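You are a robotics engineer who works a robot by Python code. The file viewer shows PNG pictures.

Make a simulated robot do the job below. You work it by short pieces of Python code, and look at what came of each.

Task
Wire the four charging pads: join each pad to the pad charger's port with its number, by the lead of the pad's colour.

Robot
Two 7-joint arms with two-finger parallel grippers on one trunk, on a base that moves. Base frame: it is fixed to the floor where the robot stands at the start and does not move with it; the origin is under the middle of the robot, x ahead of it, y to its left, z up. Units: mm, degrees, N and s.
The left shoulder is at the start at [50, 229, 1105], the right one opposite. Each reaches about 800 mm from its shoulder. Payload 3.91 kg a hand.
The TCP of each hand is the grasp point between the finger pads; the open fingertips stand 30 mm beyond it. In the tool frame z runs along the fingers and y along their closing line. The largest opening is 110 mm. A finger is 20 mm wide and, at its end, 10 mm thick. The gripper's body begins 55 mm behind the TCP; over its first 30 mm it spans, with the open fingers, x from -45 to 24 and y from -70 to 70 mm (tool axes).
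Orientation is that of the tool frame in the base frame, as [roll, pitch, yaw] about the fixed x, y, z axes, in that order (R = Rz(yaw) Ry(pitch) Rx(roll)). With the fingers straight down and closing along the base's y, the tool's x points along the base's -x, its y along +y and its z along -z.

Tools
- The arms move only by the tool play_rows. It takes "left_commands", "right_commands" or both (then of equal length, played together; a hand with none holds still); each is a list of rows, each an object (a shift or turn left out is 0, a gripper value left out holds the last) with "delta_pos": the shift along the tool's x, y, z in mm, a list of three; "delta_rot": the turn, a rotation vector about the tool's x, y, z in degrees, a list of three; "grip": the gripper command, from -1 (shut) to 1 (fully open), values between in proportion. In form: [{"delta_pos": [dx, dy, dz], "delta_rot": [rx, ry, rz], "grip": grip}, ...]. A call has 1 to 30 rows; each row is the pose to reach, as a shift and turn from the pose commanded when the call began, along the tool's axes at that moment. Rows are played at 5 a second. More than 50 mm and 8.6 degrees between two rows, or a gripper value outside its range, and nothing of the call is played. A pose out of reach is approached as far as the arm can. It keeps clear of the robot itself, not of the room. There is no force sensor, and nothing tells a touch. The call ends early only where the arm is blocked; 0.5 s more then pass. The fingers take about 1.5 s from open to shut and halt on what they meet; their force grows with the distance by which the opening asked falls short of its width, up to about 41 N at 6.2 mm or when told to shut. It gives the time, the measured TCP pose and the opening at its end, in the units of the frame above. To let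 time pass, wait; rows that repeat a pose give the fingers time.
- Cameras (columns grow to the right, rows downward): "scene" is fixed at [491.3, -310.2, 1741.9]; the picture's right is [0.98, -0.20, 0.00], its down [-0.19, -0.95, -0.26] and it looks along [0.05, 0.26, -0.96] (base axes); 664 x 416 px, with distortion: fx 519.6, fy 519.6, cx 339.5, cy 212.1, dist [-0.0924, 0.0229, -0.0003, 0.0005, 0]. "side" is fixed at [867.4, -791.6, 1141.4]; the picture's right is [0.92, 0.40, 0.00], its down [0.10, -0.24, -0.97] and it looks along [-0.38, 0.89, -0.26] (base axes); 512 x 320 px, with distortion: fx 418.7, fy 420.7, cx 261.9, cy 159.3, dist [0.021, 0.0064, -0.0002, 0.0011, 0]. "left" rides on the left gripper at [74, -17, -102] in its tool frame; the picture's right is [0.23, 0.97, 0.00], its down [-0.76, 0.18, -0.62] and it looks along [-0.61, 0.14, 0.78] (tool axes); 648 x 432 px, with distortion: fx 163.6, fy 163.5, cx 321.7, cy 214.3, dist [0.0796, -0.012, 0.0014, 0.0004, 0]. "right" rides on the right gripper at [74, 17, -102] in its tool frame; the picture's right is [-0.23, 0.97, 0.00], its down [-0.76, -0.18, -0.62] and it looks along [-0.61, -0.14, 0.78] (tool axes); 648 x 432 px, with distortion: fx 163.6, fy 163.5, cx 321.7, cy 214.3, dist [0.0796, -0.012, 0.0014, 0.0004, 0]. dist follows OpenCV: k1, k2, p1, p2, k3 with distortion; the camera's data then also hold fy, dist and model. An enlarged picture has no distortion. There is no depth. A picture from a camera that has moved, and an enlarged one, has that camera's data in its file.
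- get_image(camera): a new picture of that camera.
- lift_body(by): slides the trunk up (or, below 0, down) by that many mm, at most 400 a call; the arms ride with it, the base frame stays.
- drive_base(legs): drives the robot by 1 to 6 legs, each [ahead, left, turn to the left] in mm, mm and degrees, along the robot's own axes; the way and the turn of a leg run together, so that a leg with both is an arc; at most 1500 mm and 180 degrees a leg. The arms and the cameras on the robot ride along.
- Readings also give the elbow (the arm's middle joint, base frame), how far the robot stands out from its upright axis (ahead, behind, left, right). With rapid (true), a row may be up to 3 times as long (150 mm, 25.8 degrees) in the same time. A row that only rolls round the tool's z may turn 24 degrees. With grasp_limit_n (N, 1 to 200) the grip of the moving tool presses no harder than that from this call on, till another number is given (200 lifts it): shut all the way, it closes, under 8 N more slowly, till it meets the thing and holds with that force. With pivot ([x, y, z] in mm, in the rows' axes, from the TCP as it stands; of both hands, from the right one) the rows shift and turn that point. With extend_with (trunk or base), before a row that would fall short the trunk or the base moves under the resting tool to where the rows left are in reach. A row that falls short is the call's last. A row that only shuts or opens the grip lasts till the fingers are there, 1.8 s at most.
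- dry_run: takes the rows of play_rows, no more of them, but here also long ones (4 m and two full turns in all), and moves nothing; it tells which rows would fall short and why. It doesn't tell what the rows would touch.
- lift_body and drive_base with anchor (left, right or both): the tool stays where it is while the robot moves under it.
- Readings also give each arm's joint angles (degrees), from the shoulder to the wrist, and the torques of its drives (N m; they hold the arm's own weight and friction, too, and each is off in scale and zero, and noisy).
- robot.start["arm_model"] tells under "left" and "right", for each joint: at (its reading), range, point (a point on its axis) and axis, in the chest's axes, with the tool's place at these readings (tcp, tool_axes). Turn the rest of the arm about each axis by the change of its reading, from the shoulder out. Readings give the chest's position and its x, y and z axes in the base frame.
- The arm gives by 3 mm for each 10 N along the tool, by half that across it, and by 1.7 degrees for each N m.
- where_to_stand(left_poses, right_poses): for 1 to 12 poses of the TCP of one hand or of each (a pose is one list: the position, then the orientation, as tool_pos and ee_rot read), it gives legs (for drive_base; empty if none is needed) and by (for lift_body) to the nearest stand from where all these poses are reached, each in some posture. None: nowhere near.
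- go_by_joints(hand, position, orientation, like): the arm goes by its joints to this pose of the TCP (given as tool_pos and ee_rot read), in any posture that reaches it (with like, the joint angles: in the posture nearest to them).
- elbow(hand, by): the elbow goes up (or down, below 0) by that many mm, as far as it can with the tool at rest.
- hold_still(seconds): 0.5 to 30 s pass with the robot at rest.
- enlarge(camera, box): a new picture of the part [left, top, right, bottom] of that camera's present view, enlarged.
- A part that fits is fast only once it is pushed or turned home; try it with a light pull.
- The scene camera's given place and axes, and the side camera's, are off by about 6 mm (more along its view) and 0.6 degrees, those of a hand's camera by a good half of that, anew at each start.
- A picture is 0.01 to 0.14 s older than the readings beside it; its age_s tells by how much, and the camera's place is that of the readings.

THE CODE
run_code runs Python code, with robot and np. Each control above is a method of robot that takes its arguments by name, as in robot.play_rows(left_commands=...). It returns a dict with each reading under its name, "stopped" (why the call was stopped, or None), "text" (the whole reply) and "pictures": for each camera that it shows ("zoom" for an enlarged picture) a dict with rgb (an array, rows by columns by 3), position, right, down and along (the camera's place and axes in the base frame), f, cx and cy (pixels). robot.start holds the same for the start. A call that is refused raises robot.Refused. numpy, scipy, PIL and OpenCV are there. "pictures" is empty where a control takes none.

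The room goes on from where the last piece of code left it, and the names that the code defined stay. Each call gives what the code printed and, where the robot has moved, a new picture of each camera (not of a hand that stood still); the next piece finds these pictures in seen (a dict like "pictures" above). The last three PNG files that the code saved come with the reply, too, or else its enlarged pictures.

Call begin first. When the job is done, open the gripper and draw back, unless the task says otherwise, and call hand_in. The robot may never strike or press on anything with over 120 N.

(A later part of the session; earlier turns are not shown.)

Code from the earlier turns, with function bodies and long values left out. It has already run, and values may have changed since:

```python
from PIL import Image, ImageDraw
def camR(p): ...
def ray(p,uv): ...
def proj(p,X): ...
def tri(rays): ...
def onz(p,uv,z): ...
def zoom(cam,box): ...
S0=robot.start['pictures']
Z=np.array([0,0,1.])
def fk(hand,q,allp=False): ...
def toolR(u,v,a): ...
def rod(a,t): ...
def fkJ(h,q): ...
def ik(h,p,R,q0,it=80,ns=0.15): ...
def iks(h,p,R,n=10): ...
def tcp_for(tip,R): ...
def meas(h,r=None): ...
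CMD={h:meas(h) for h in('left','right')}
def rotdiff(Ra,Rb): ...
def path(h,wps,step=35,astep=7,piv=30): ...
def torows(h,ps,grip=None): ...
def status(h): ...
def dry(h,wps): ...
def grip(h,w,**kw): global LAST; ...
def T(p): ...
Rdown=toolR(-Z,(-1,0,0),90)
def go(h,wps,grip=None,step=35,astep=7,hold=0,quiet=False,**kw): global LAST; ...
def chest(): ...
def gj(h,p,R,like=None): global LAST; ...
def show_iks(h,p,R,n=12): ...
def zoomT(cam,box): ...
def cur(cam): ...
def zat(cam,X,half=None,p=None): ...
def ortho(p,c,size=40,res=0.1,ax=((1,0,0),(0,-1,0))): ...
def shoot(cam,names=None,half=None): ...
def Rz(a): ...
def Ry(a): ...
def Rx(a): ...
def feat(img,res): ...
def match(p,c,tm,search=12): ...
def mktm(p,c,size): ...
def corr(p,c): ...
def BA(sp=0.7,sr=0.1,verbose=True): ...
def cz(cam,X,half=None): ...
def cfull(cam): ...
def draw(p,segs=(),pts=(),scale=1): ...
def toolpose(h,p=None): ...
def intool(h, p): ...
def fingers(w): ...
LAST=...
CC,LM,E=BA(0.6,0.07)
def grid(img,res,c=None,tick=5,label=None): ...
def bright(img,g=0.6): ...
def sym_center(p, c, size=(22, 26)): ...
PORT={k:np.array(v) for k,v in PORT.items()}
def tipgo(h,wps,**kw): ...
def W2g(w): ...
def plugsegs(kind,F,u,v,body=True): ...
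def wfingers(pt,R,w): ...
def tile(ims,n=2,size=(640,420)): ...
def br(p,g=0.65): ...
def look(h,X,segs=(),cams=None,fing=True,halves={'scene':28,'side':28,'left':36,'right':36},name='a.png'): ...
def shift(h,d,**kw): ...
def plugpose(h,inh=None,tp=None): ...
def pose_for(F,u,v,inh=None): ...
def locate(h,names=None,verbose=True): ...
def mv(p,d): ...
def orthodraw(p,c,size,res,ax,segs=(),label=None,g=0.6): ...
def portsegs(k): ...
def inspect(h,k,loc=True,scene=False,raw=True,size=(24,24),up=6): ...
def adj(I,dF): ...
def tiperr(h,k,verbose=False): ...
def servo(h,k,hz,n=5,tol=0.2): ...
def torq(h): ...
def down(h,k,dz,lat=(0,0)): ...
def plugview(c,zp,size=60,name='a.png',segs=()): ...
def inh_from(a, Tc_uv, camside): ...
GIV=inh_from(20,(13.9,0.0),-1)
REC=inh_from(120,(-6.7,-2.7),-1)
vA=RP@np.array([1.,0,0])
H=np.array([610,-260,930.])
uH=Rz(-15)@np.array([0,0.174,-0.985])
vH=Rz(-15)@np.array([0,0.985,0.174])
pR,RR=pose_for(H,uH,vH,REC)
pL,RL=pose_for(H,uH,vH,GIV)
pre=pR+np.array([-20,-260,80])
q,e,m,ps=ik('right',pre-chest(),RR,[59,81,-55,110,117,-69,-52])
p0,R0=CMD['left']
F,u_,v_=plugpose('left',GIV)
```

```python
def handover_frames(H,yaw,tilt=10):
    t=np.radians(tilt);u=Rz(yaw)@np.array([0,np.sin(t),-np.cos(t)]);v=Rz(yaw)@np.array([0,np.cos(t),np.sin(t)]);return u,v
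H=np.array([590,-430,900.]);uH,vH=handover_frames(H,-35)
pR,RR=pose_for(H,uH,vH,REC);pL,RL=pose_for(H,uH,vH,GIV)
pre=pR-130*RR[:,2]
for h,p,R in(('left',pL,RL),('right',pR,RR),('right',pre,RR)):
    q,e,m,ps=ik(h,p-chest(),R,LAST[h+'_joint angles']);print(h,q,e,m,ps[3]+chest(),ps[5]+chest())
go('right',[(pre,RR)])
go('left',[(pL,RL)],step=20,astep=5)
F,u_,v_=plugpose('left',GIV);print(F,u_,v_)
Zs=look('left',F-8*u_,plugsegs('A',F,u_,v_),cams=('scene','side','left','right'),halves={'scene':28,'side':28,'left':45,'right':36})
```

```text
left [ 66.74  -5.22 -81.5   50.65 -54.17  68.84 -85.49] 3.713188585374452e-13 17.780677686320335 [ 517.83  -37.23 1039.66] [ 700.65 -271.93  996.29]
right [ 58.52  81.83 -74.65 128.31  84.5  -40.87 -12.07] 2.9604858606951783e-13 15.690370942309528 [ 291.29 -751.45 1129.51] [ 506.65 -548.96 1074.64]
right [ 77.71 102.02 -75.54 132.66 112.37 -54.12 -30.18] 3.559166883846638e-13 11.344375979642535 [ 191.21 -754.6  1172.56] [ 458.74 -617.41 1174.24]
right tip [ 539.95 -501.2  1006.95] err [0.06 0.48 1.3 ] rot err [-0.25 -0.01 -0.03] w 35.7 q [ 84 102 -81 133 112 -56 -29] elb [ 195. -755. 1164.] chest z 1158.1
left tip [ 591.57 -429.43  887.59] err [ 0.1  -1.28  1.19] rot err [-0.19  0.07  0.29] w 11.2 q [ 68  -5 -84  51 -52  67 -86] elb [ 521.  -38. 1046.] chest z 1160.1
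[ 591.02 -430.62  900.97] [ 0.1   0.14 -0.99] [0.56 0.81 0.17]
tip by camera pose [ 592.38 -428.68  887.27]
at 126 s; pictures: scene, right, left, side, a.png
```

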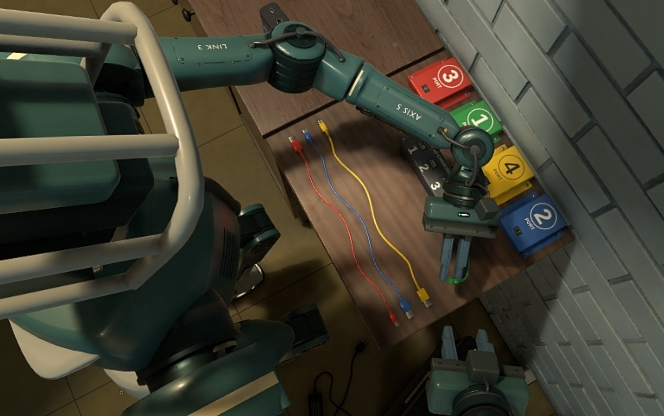

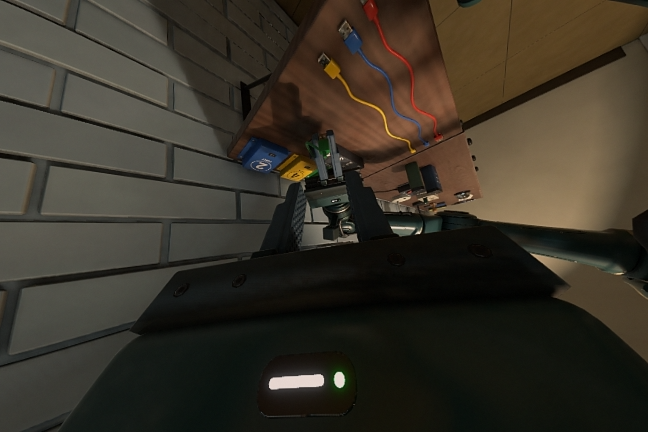

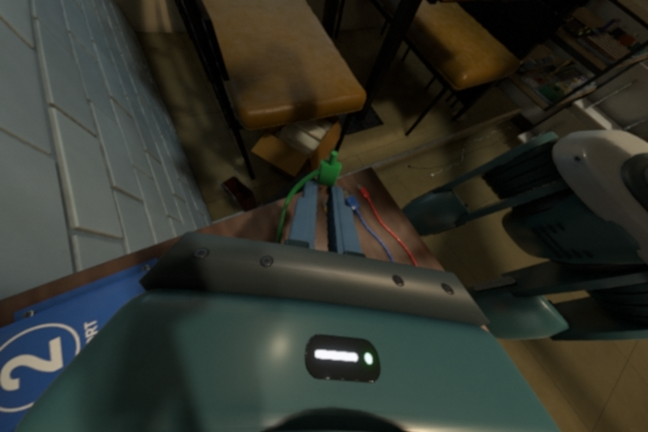

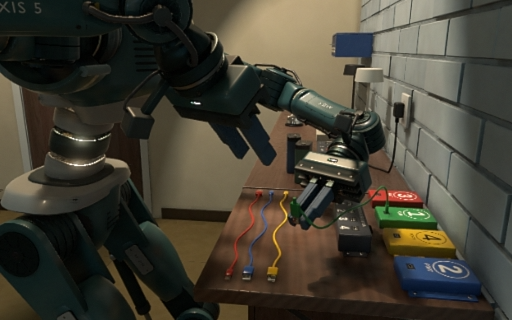

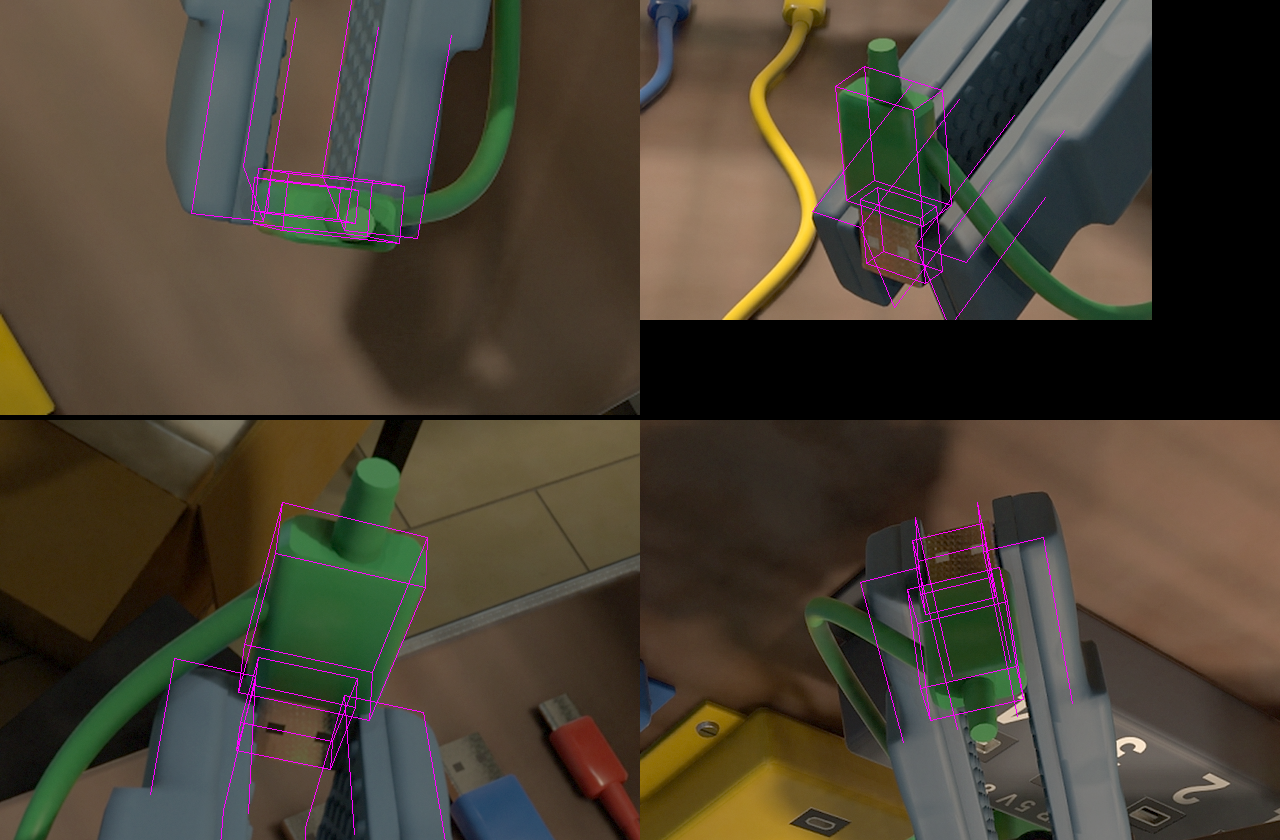

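```python
sc0=corr(T(S0['scene']),CC['scene'])
def cablelen(ch):
    im=ortho(sc0,(560,-250,801),(220,440),0.5).astype(float)
    r_,g_,b_=im[...,0],im[...,1],im[...,2]
    m={'g':g_-np.maximum(r_,b_),'y':np.minimum(r_,g_)-b_-40,'r':r_-2.2*g_,'b':b_-r_}[ch]
    m=np.clip(m-8,0,None);ys=-250-(np.arange(im.shape[0])-439.5)*.5;xs=560+(np.arange(im.shape[1])-219.5)*.5
    x=(m*xs).sum(1)/(m.sum(1)+1e-9);ok=m.sum(1)>5
    y0,y1={'g':(-81,-433),'y':(-66,-417),'r':(-78,-429),'b':(-68,-419)}[ch]
    s=ok&(ys<y0)&(ys>y1);from scipy.ndimage import gaussian_filter1d as gf
    xx=gf(x[s],6);return np.hypot(np.diff(xx),np.diff(ys[s])).sum()
print({c:cablelen(c) for c in 'gyrb'})
H=np.array([570,-452,880.]);uH,vH=handover_frames(H,-10)
pR,RR=pose_for(H,uH,vH,REC);pL,RL=pose_for(H,uH,vH,GIV)
pre=pR-130*RR[:,2]
print('dist',np.linalg.norm(H-21*uH-(PORT['Cg']+[0,0,17])))
for h,p,R in(('left',pL,RL),('right',pR,RR),('right',pre,RR)):
    q,e,m,ps=ik(h,p-chest(),R,LAST[h+'_joint angles']);print(h,q,e,m,ps[3]+chest(),ps[5]+chest())
go('right',[(pre,RR)])
go('left',[(pL,RL)],step=10,astep=5)
F,u_,v_=plugpose('left',GIV);print(F,u_,v_)
Zs=look('left',F-8*u_,plugsegs('A',F,u_,v_),cams=('scene','side','left','right'),halves={'scene':28,'side':28,'left':45,'right':36})
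```

```text
{'g': np.float64(359.57531518761783), 'y': np.float64(358.558798805011), 'r': np.float64(350.57447521475416), 'b': np.float64(371.6526709869977)}
dist 330.85931062456666
left [ 60.74   5.57 -86.46  79.94 -78.43  34.98 -48.19] 3.3921144945316354e-13 28.565380969433644 [ 507.46   20.99 1009.5 ] [ 603.47 -261.96  976.27]
right [ 53.88  80.43 -71.08 115.79 112.04 -52.01 -59.79] 4.724058113435944e-13 28.211235633664828 [ 296.46 -749.75 1123.86] [ 544.79 -595.02 1054.66]
right [ 72.83  92.94 -74.56 112.18 126.73 -70.1  -67.88] 5.664333465907372e-13 31.815109312466447 [ 240.77 -757.79 1164.08] [ 530.29 -677.32 1154.25]
right tip [ 555.87 -538.45  985.85] err [ 1.21 -0.59  0.  ] rot err [0.43 0.16 0.29] w 35.7 q [ 82  93 -84 112 127 -71 -68] elb [ 242. -758. 1163.] chest z 1160.1
left tip [ 571.38 -450.72  867.59] err [ 1.06 -1.06  1.19] rot err [-0.21 -0.01 -0.21] w 10.9 q [ 69   5 -97  80 -64  28 -54] elb [ 523.   18. 1044.] chest z 1159.9
[ 571.21 -454.23  881.53] [ 0.03  0.17 -0.99] [0.17 0.97 0.17]
tip by camera pose [ 571.65 -451.88  867.83]
at 128 s; pictures: scene, right, left, side, a.png
```

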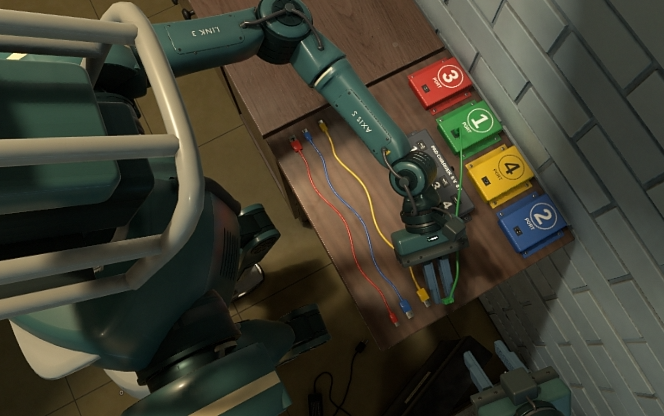

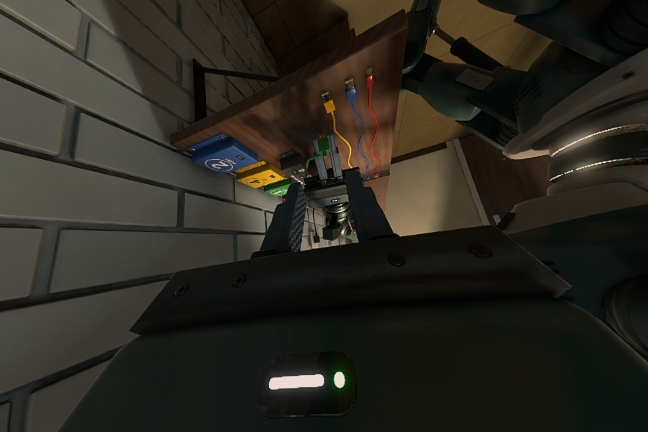

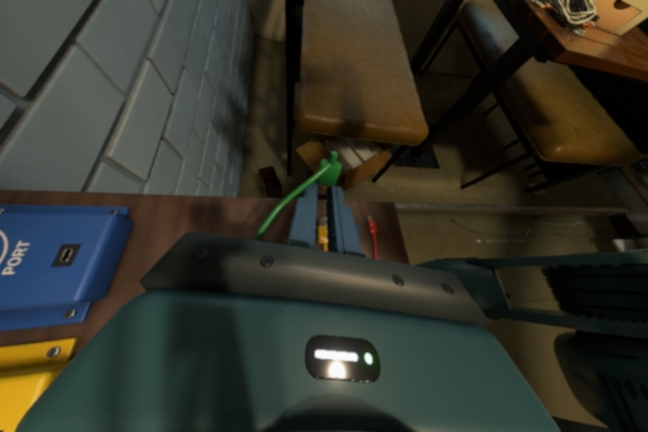

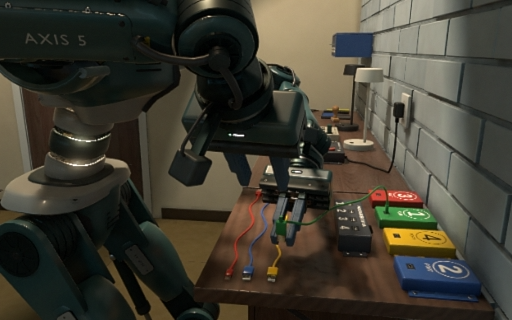

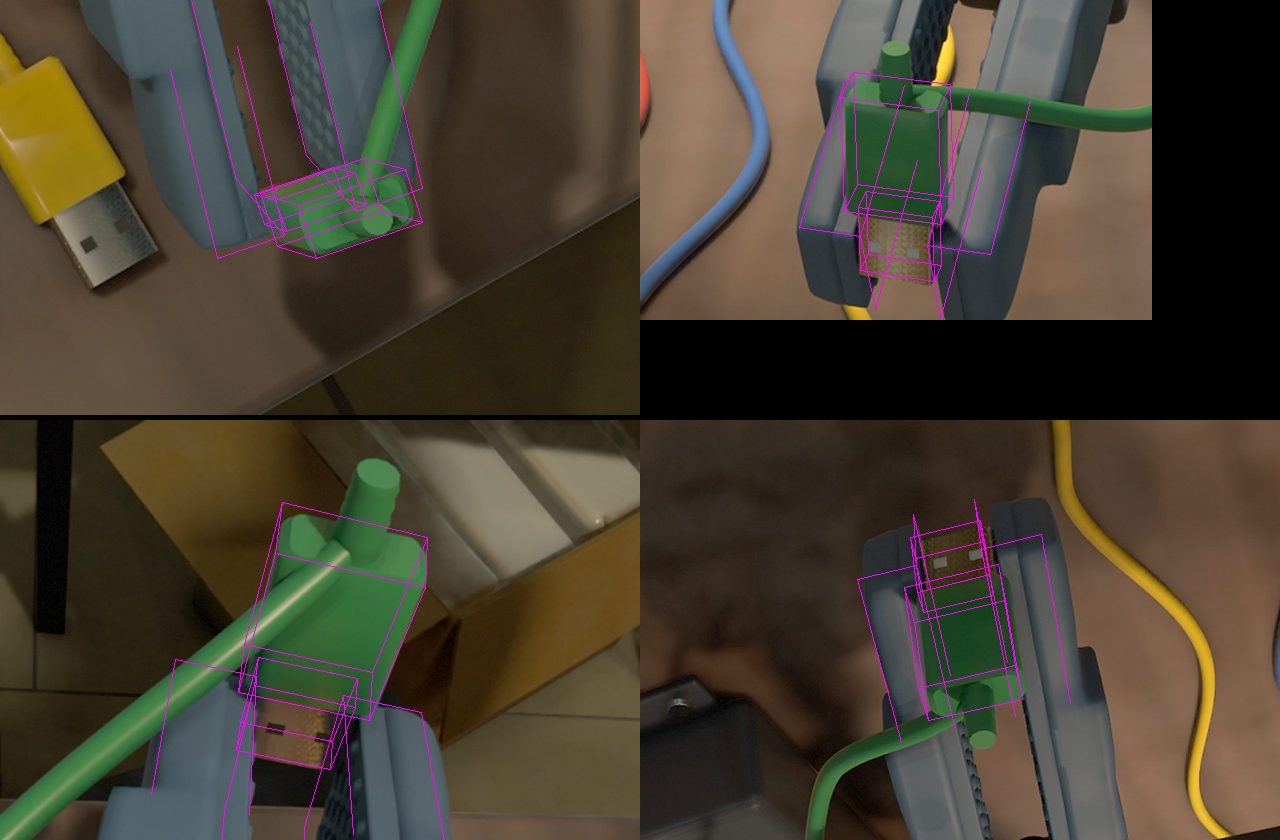

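```python
pR,RR=pose_for(F,u_,v_,REC)
go('right',[(pR-50*RR[:,2],RR)],step=20,quiet=True)
go('right',[(pR-15*RR[:,2],RR)],step=8,hold=2)
def look2(g,rc):
    F,u_,v_=plugpose(g,GIV);pt,R=toolpose(rc);pW,RW=pose_for(F,u_,v_,REC)
    print('receiver offset in its tool axes',(pt-pW)@R,'rot',rotdiff(R,RW))
    S=plugsegs('A',F,u_,v_)+wfingers(pt,R,LAST[rc+'_width'])
    Zs={c:cz(c,F-8*u_,hf) for c,hf in(('scene',28),('side',28),(g,45),(rc,36))}
    tile([draw(br(z),S) for z in Zs.values()]).save('a.png');return Zs
Zs=look2('left','right')
```

```text
right tip [ 569.91 -466.44  898.49] err [ 1.09  1.01 -0.68] rot err [ 0.    0.04 -0.07] w 35.7 q [ 73  83 -90 116 116 -52 -62] elb [ 296. -752. 1145.] chest z 1159.9
receiver offset in its tool axes [ -0.7    0.76 -14.35] rot [-0.02  0.1  -0.07]
at 131 s; pictures: scene, right, side, a.png
```

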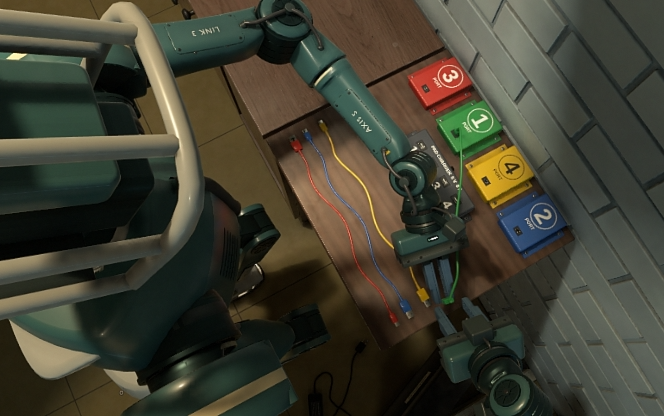

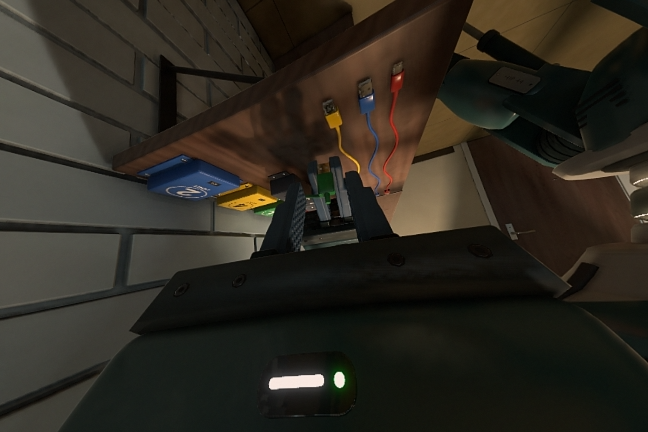

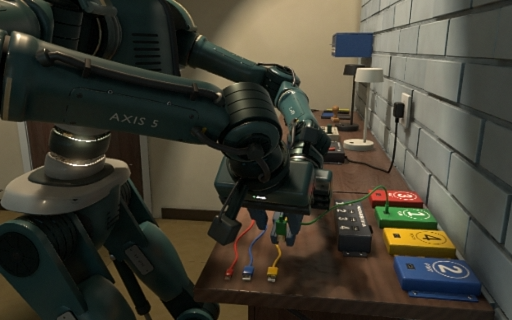

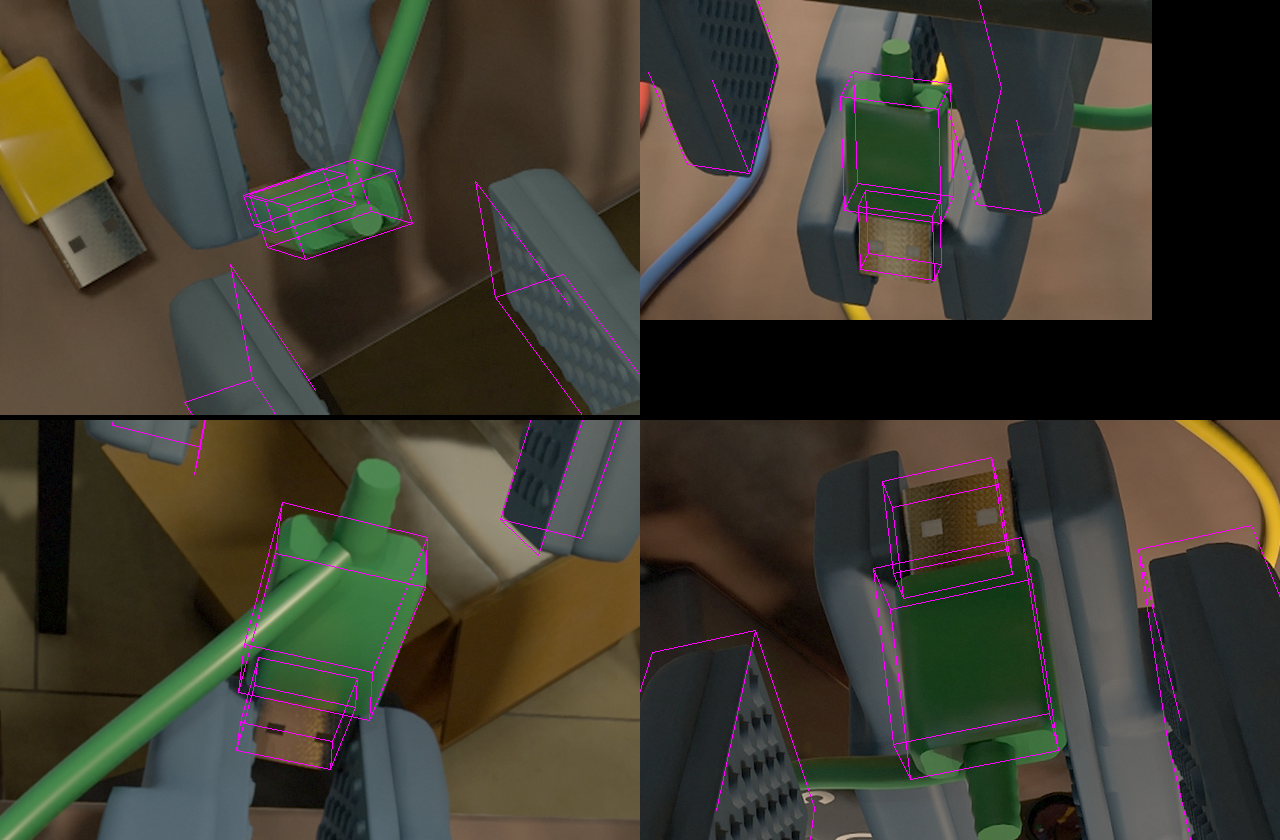

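```python
shift('right',RR@np.array([0,0.35,13.8]),step=5,hold=2)
grip('right',21)
Zs=look2('left','right');Image.open('a.png').save('b.png')
grip('right',0)
Zs=look2('left','right')
```

```text
right tip [ 570.43 -458.25  888.79] err [0.4  0.42 0.2 ] rot err [0.   0.04 0.03] w 35.7 q [ 72  81 -90 116 115 -50 -61] elb [ 301. -750. 1139.] chest z 1159.9
right width 20.5 None
receiver offset in its tool axes [ 1.   -0.53 -1.13] rot [-0.08  0.09 -0.07]
right width 14.4 None
receiver offset in its tool axes [ 1.13  1.85 -3.34] rot [-0.12  0.05 -0.05]
at 134 s; pictures: scene, right, side, b.png, a.png
```

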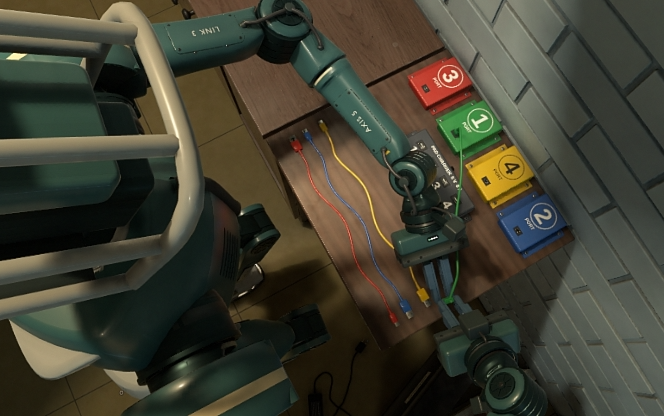

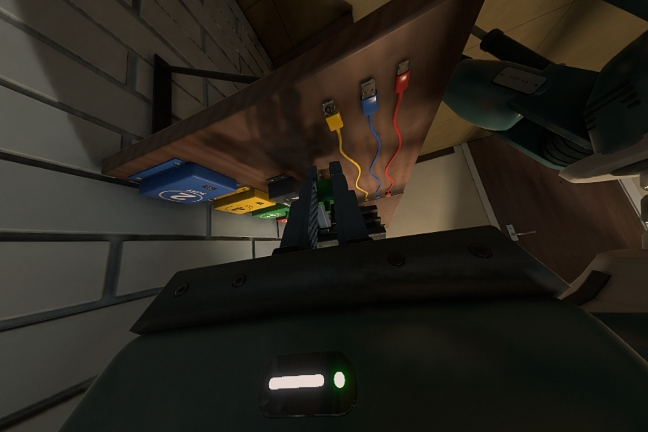

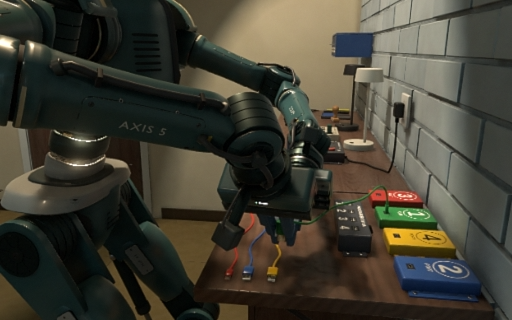

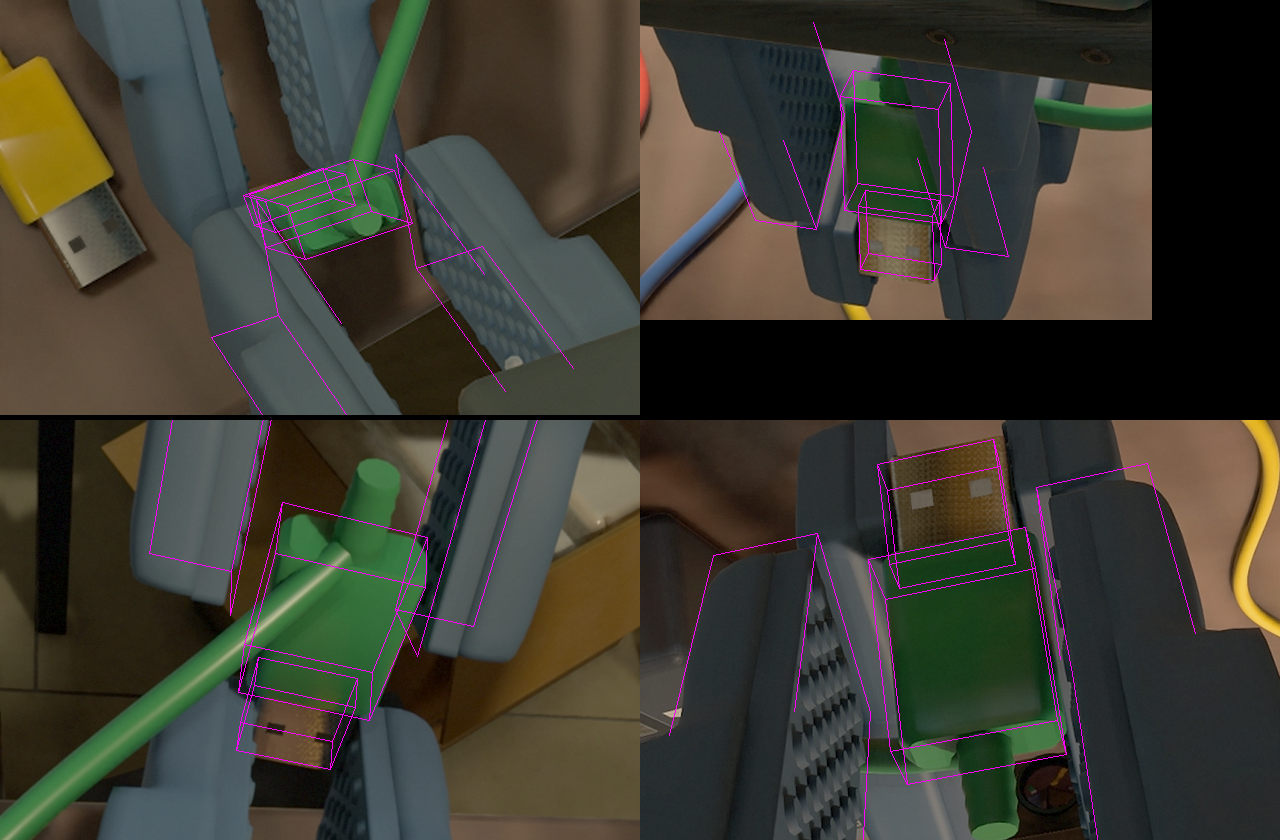

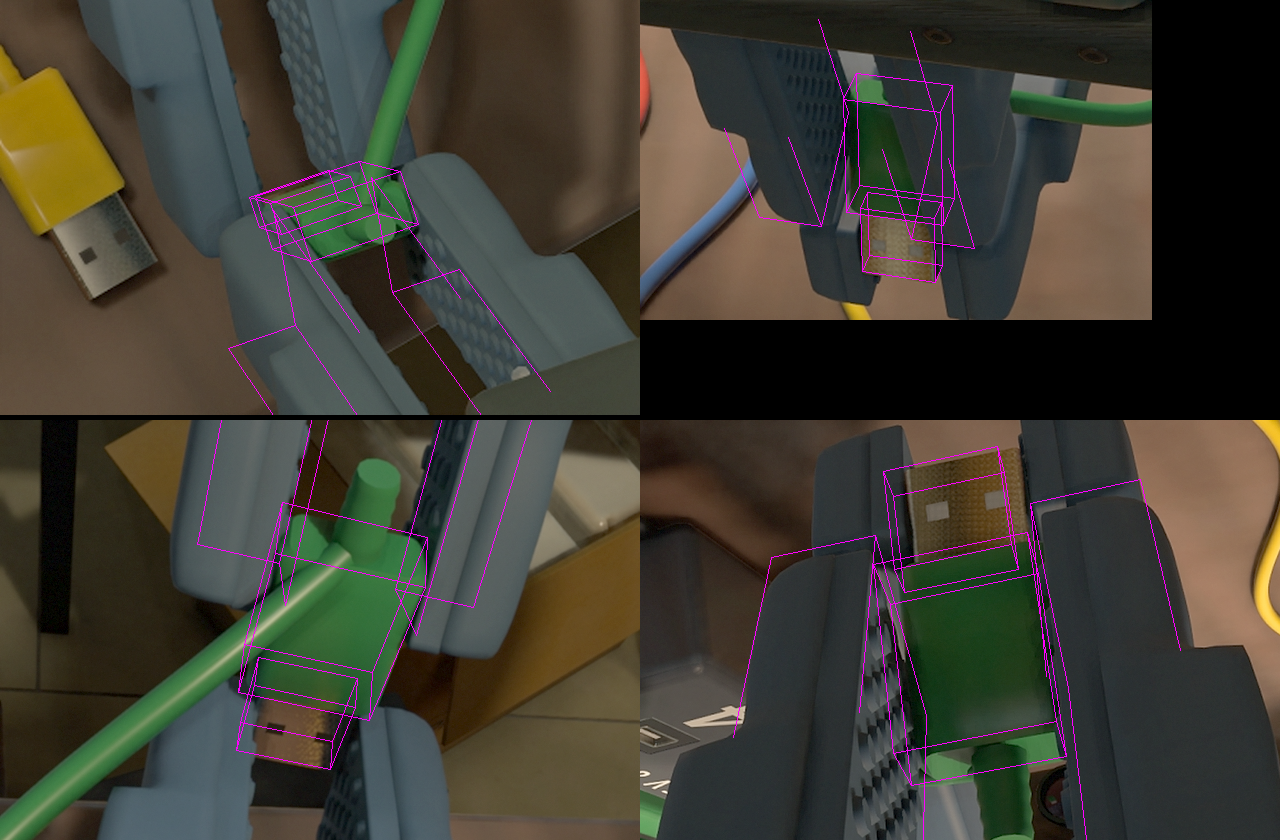

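```python
grip('left',24)
p0,R0=CMD['left']
go('left',[(p0-18*R0[:,2]+[0,0,-5],R0),(p0-30*R0[:,2]+[-50,0,0],R0),(p0+[-60,120,60],R0)],step=12)
INH=dict(REC);F,u_,v_=plugpose('right')
Zs=look('right',F-4*u_,plugsegs('A',F,u_,v_))
```

```text
left width 24.3 None
left tip [ 510.49 -331.23  927.2 ] err [-0.03 -1.59  0.89] rot err [-0.02 -0.1   0.17] w 24.3 q [  82   29 -106  114  -70   19  -39] elb [ 509.  146. 1119.] chest z 1159.9
tip by camera pose [ 569.77 -458.68  888.5 ]
at 138 s; pictures: scene, left, side, a.png
```

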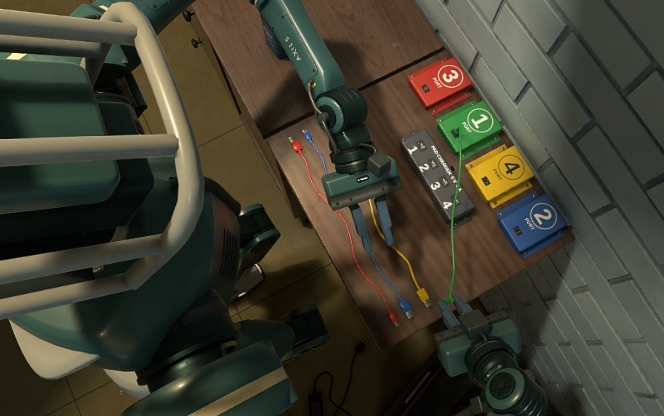

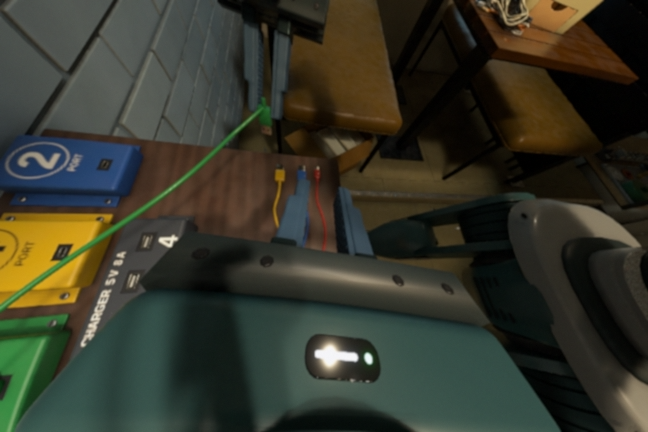

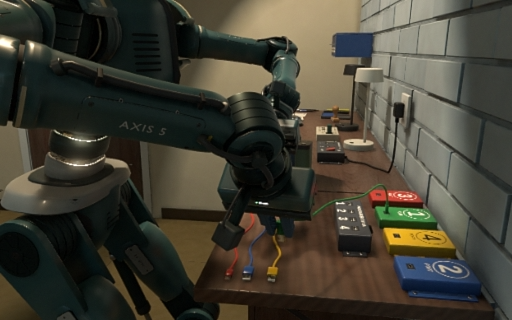

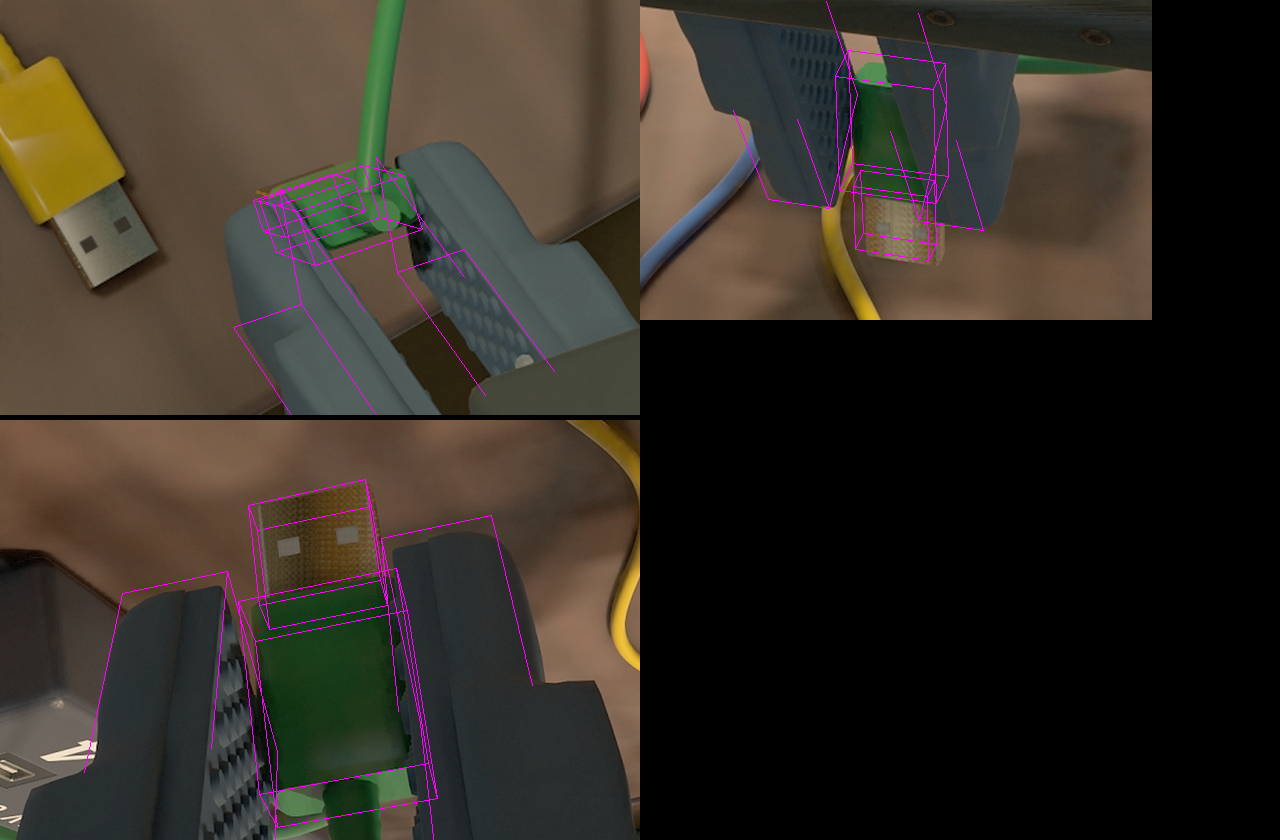

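```python
p0,R0=CMD['left']
go('left',[(p0+[0,150,100],R0),((540,120,1090),Rdown)])
go('right',[pose_for((580,-330,900),-Z,Rz(30)@vA),pose_for((600,-200,900),-Z,vA)],step=15,astep=5)
tile([br(cz('scene',(680,-200,880),90))['rgb'],br(cz('side',(680,-200,880),70))['rgb']]).save('b.png')
```

```text
left tip [ 539.5   118.24 1060.1 ] err [-0.5  -1.76  0.1 ] rot err [-0. -0. -0.] w 24.3 q [  98   76  -76  120  -77  108 -134] elb [ 325.  309. 1182.] chest z 1166.8
right tip [ 598.09 -200.08  906.09] err [ 0.83 -0.18 -0.58] rot err [0.09 0.1  0.28] w 14.4 q [  72   13  -88  116   44 -100   97] elb [ 529. -499. 1072.] chest z 1163.8
at 147 s; pictures: scene, right, left, side, b.png
```

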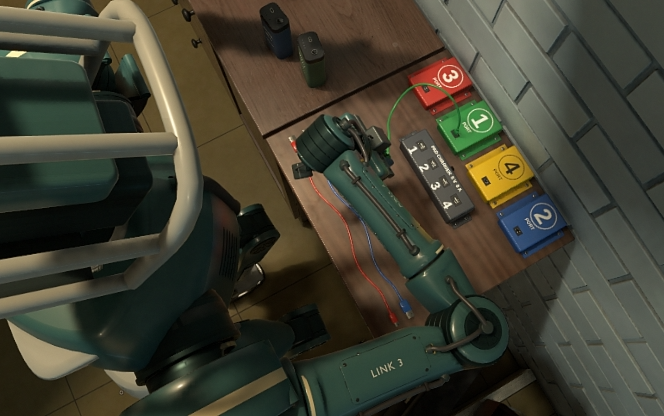

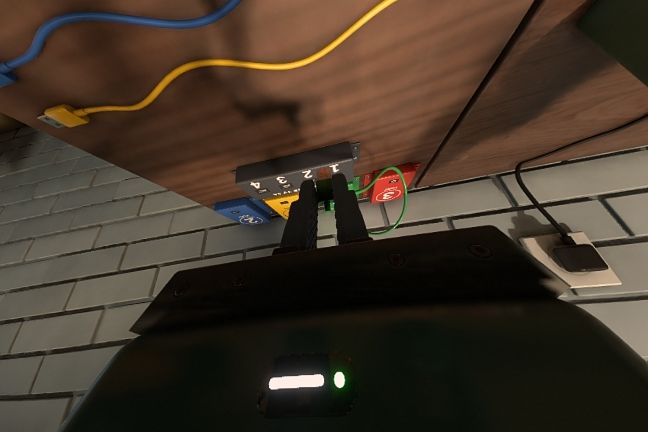

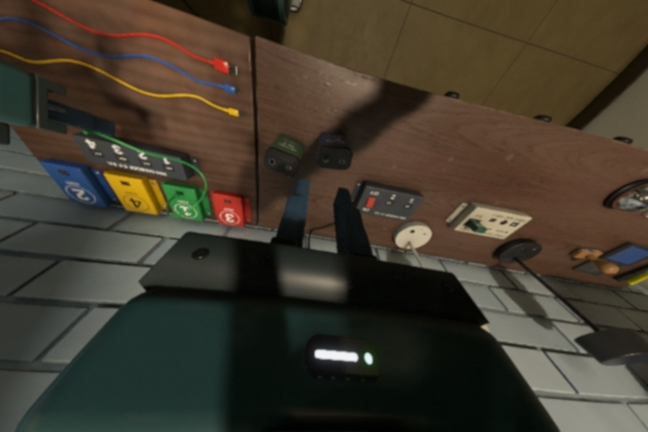

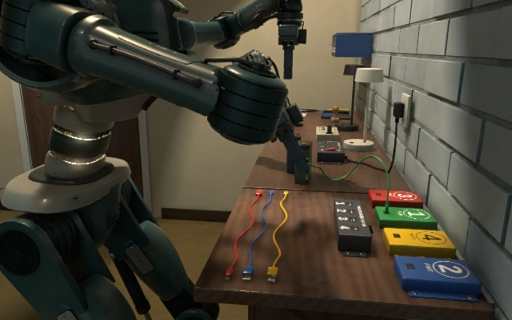

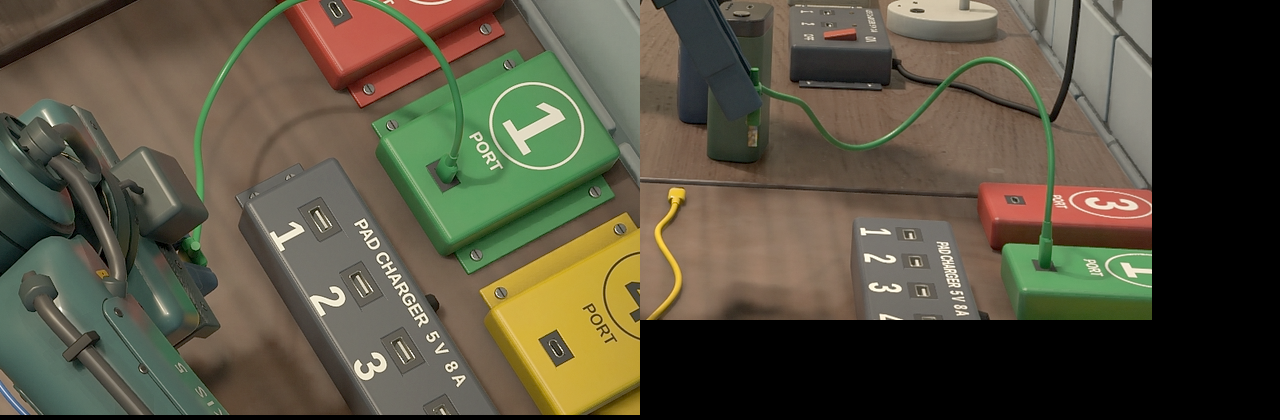

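```python
go('right',[pose_for(PORT['A1']+[0,0,45],-Z,vA)],step=12,quiet=True)
go('right',[pose_for(PORT['A1']+[0,0,18],-Z,vA)],step=6,hold=2)
I=inspect('right','A1',size=(26,36),up=13)
```

```text
right tip [ 687.59 -188.42  858.89] err [-0.12  0.78  0.87] rot err [0.09 0.1  0.28] w 14.4 q [ 70  11 -89  94  41 -86  84] elb [ 526. -486. 1061.] chest z 1165.8
cam shift [ 0.4   1.04 -1.06] [('D1', 0.93, np.float64(0.11)), ('D2', 0.96, np.float64(0.07)), ('D3', 0.97, np.float64(0.07)), ('D4', 0.96, np.float64(0.06)), ('Pr', 0.98, np.float64(0.17)), ('Py', 0.96, np.float64(0.11)), ('Pb', 0.94, np.float64(0.05)), ('Cr', 0.83, np.float64(0.13)), ('Cy', 0.85, np.float64(0.18)), ('Cb', 0.72, np.float64(0.2))]
model tip - port [-0.41  0.78  4.84] u [-0.  0. -1.] v [ 1.    0.01 -0.  ] reading-cmd [-0.12  0.78  0.87] true-cmd [-0.28  0.56 -1.11]
at 151 s; pictures: scene, right, side, a.png
```

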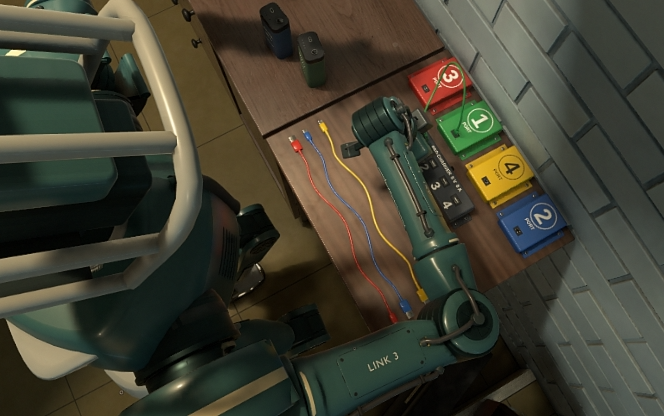

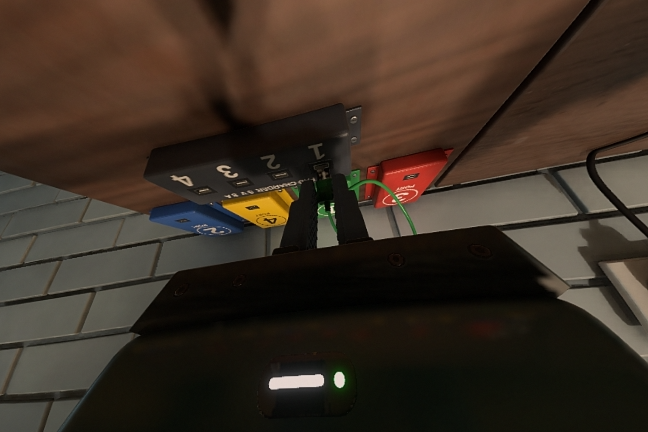

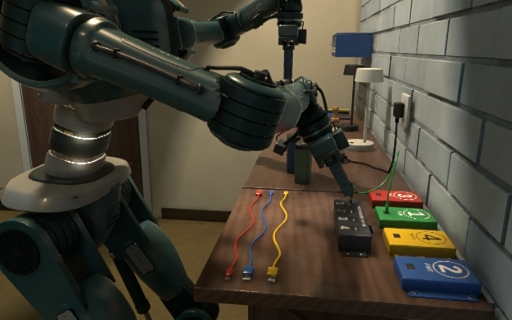

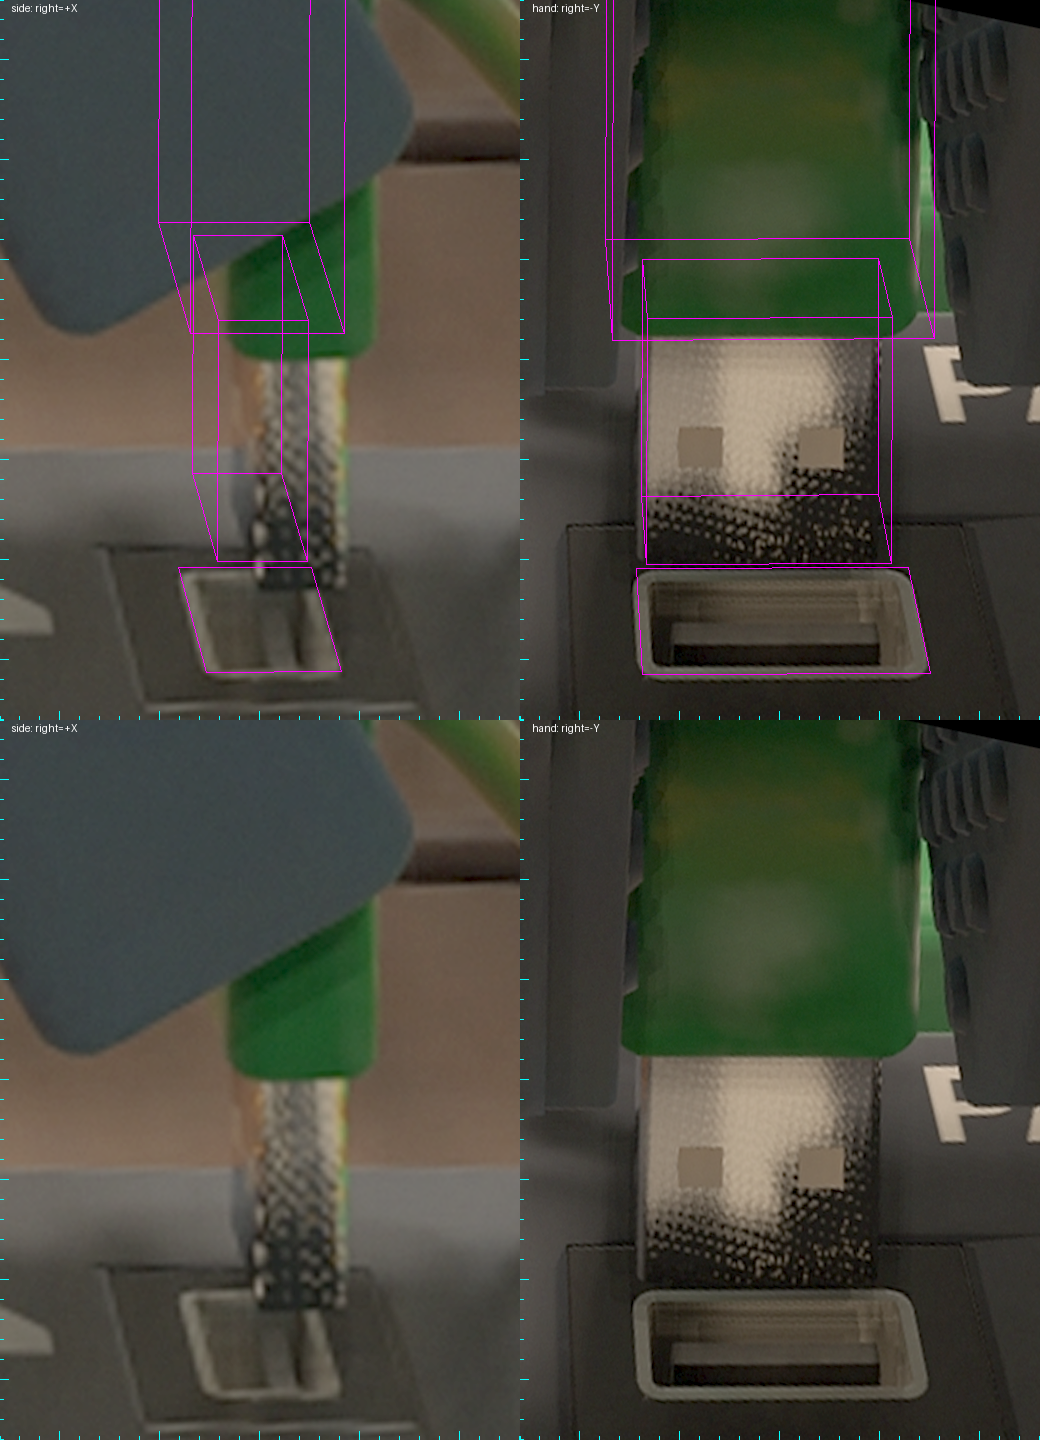

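```python
def adj2(I,side_px,hand_px,res=0.05):
    # real minus model, in pixels (right, down), of the two rectified views
    A=[];b=[]
    for z,ax,px in((I['zs'],((1,0,0),(0,0,-1)),side_px),(I['zh'],((0,-1,0),(0,0,-1)),hand_px)):
        a0,a1=np.array(ax,float);n=np.cross(a0,a1);v=I['tip']-z['position']
        for a,x in zip((a0,a1),px): A.append(a-n*(v@a)/(v@n));b.append(x*res)
    d,*_=np.linalg.lstsq(np.array(A),np.array(b),rcond=None);print('dF',d,'resid',np.array(A)@d-b);adj(I,d)
adj2(I,(38,29),(-10.5,-2))
def servo(h,k,hz,n=7,tol=0.22,gain=0.7):
    for i in range(n):
        e=tiperr(h,k)-[0,0,hz];print('err',e)
        if np.abs(e[:2]).max()<tol and abs(e[2])<0.8: return True
        if i<n-1: shift(h,-e*(1 if i==0 else gain),quiet=True,hold=2)
    return False
servo('right','A1',2.0)
I=inspect('right','A1',size=(26,26),up=8)
```

```text
dF [ 1.99  0.32 -1.49] resid [ 0.06 -0.08  0.02  0.08]
err [1.58 1.09 1.35]
err [0.11 0.64 0.2 ]
err [-0.4  -0.13 -0.04]
err [ 0.47 -0.61 -0.04]
err [-0.09 -0.1   0.03]
cam shift [-0.31  1.61 -0.22] [('D1', 0.92, np.float64(0.28)), ('D2', 0.94, np.float64(0.21)), ('D3', 0.96, np.float64(0.1)), ('D4', 0.95, np.float64(0.02)), ('Pr', 0.96, np.float64(0.34)), ('Py', 0.94, np.float64(0.19)), ('Pb', 0.92, np.float64(0.44)), ('Cr', 0.82, np.float64(0.08)), ('Cy', 0.82, np.float64(0.32))]
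model tip - port [-0.09 -0.1   2.03] u [-0.  0. -1.] v [ 1.    0.01 -0.  ] reading-cmd [-0.54  0.24  0.91] true-cmd [-0.18  0.5  -0.96]
at 154 s; pictures: scene, side, a.png
```

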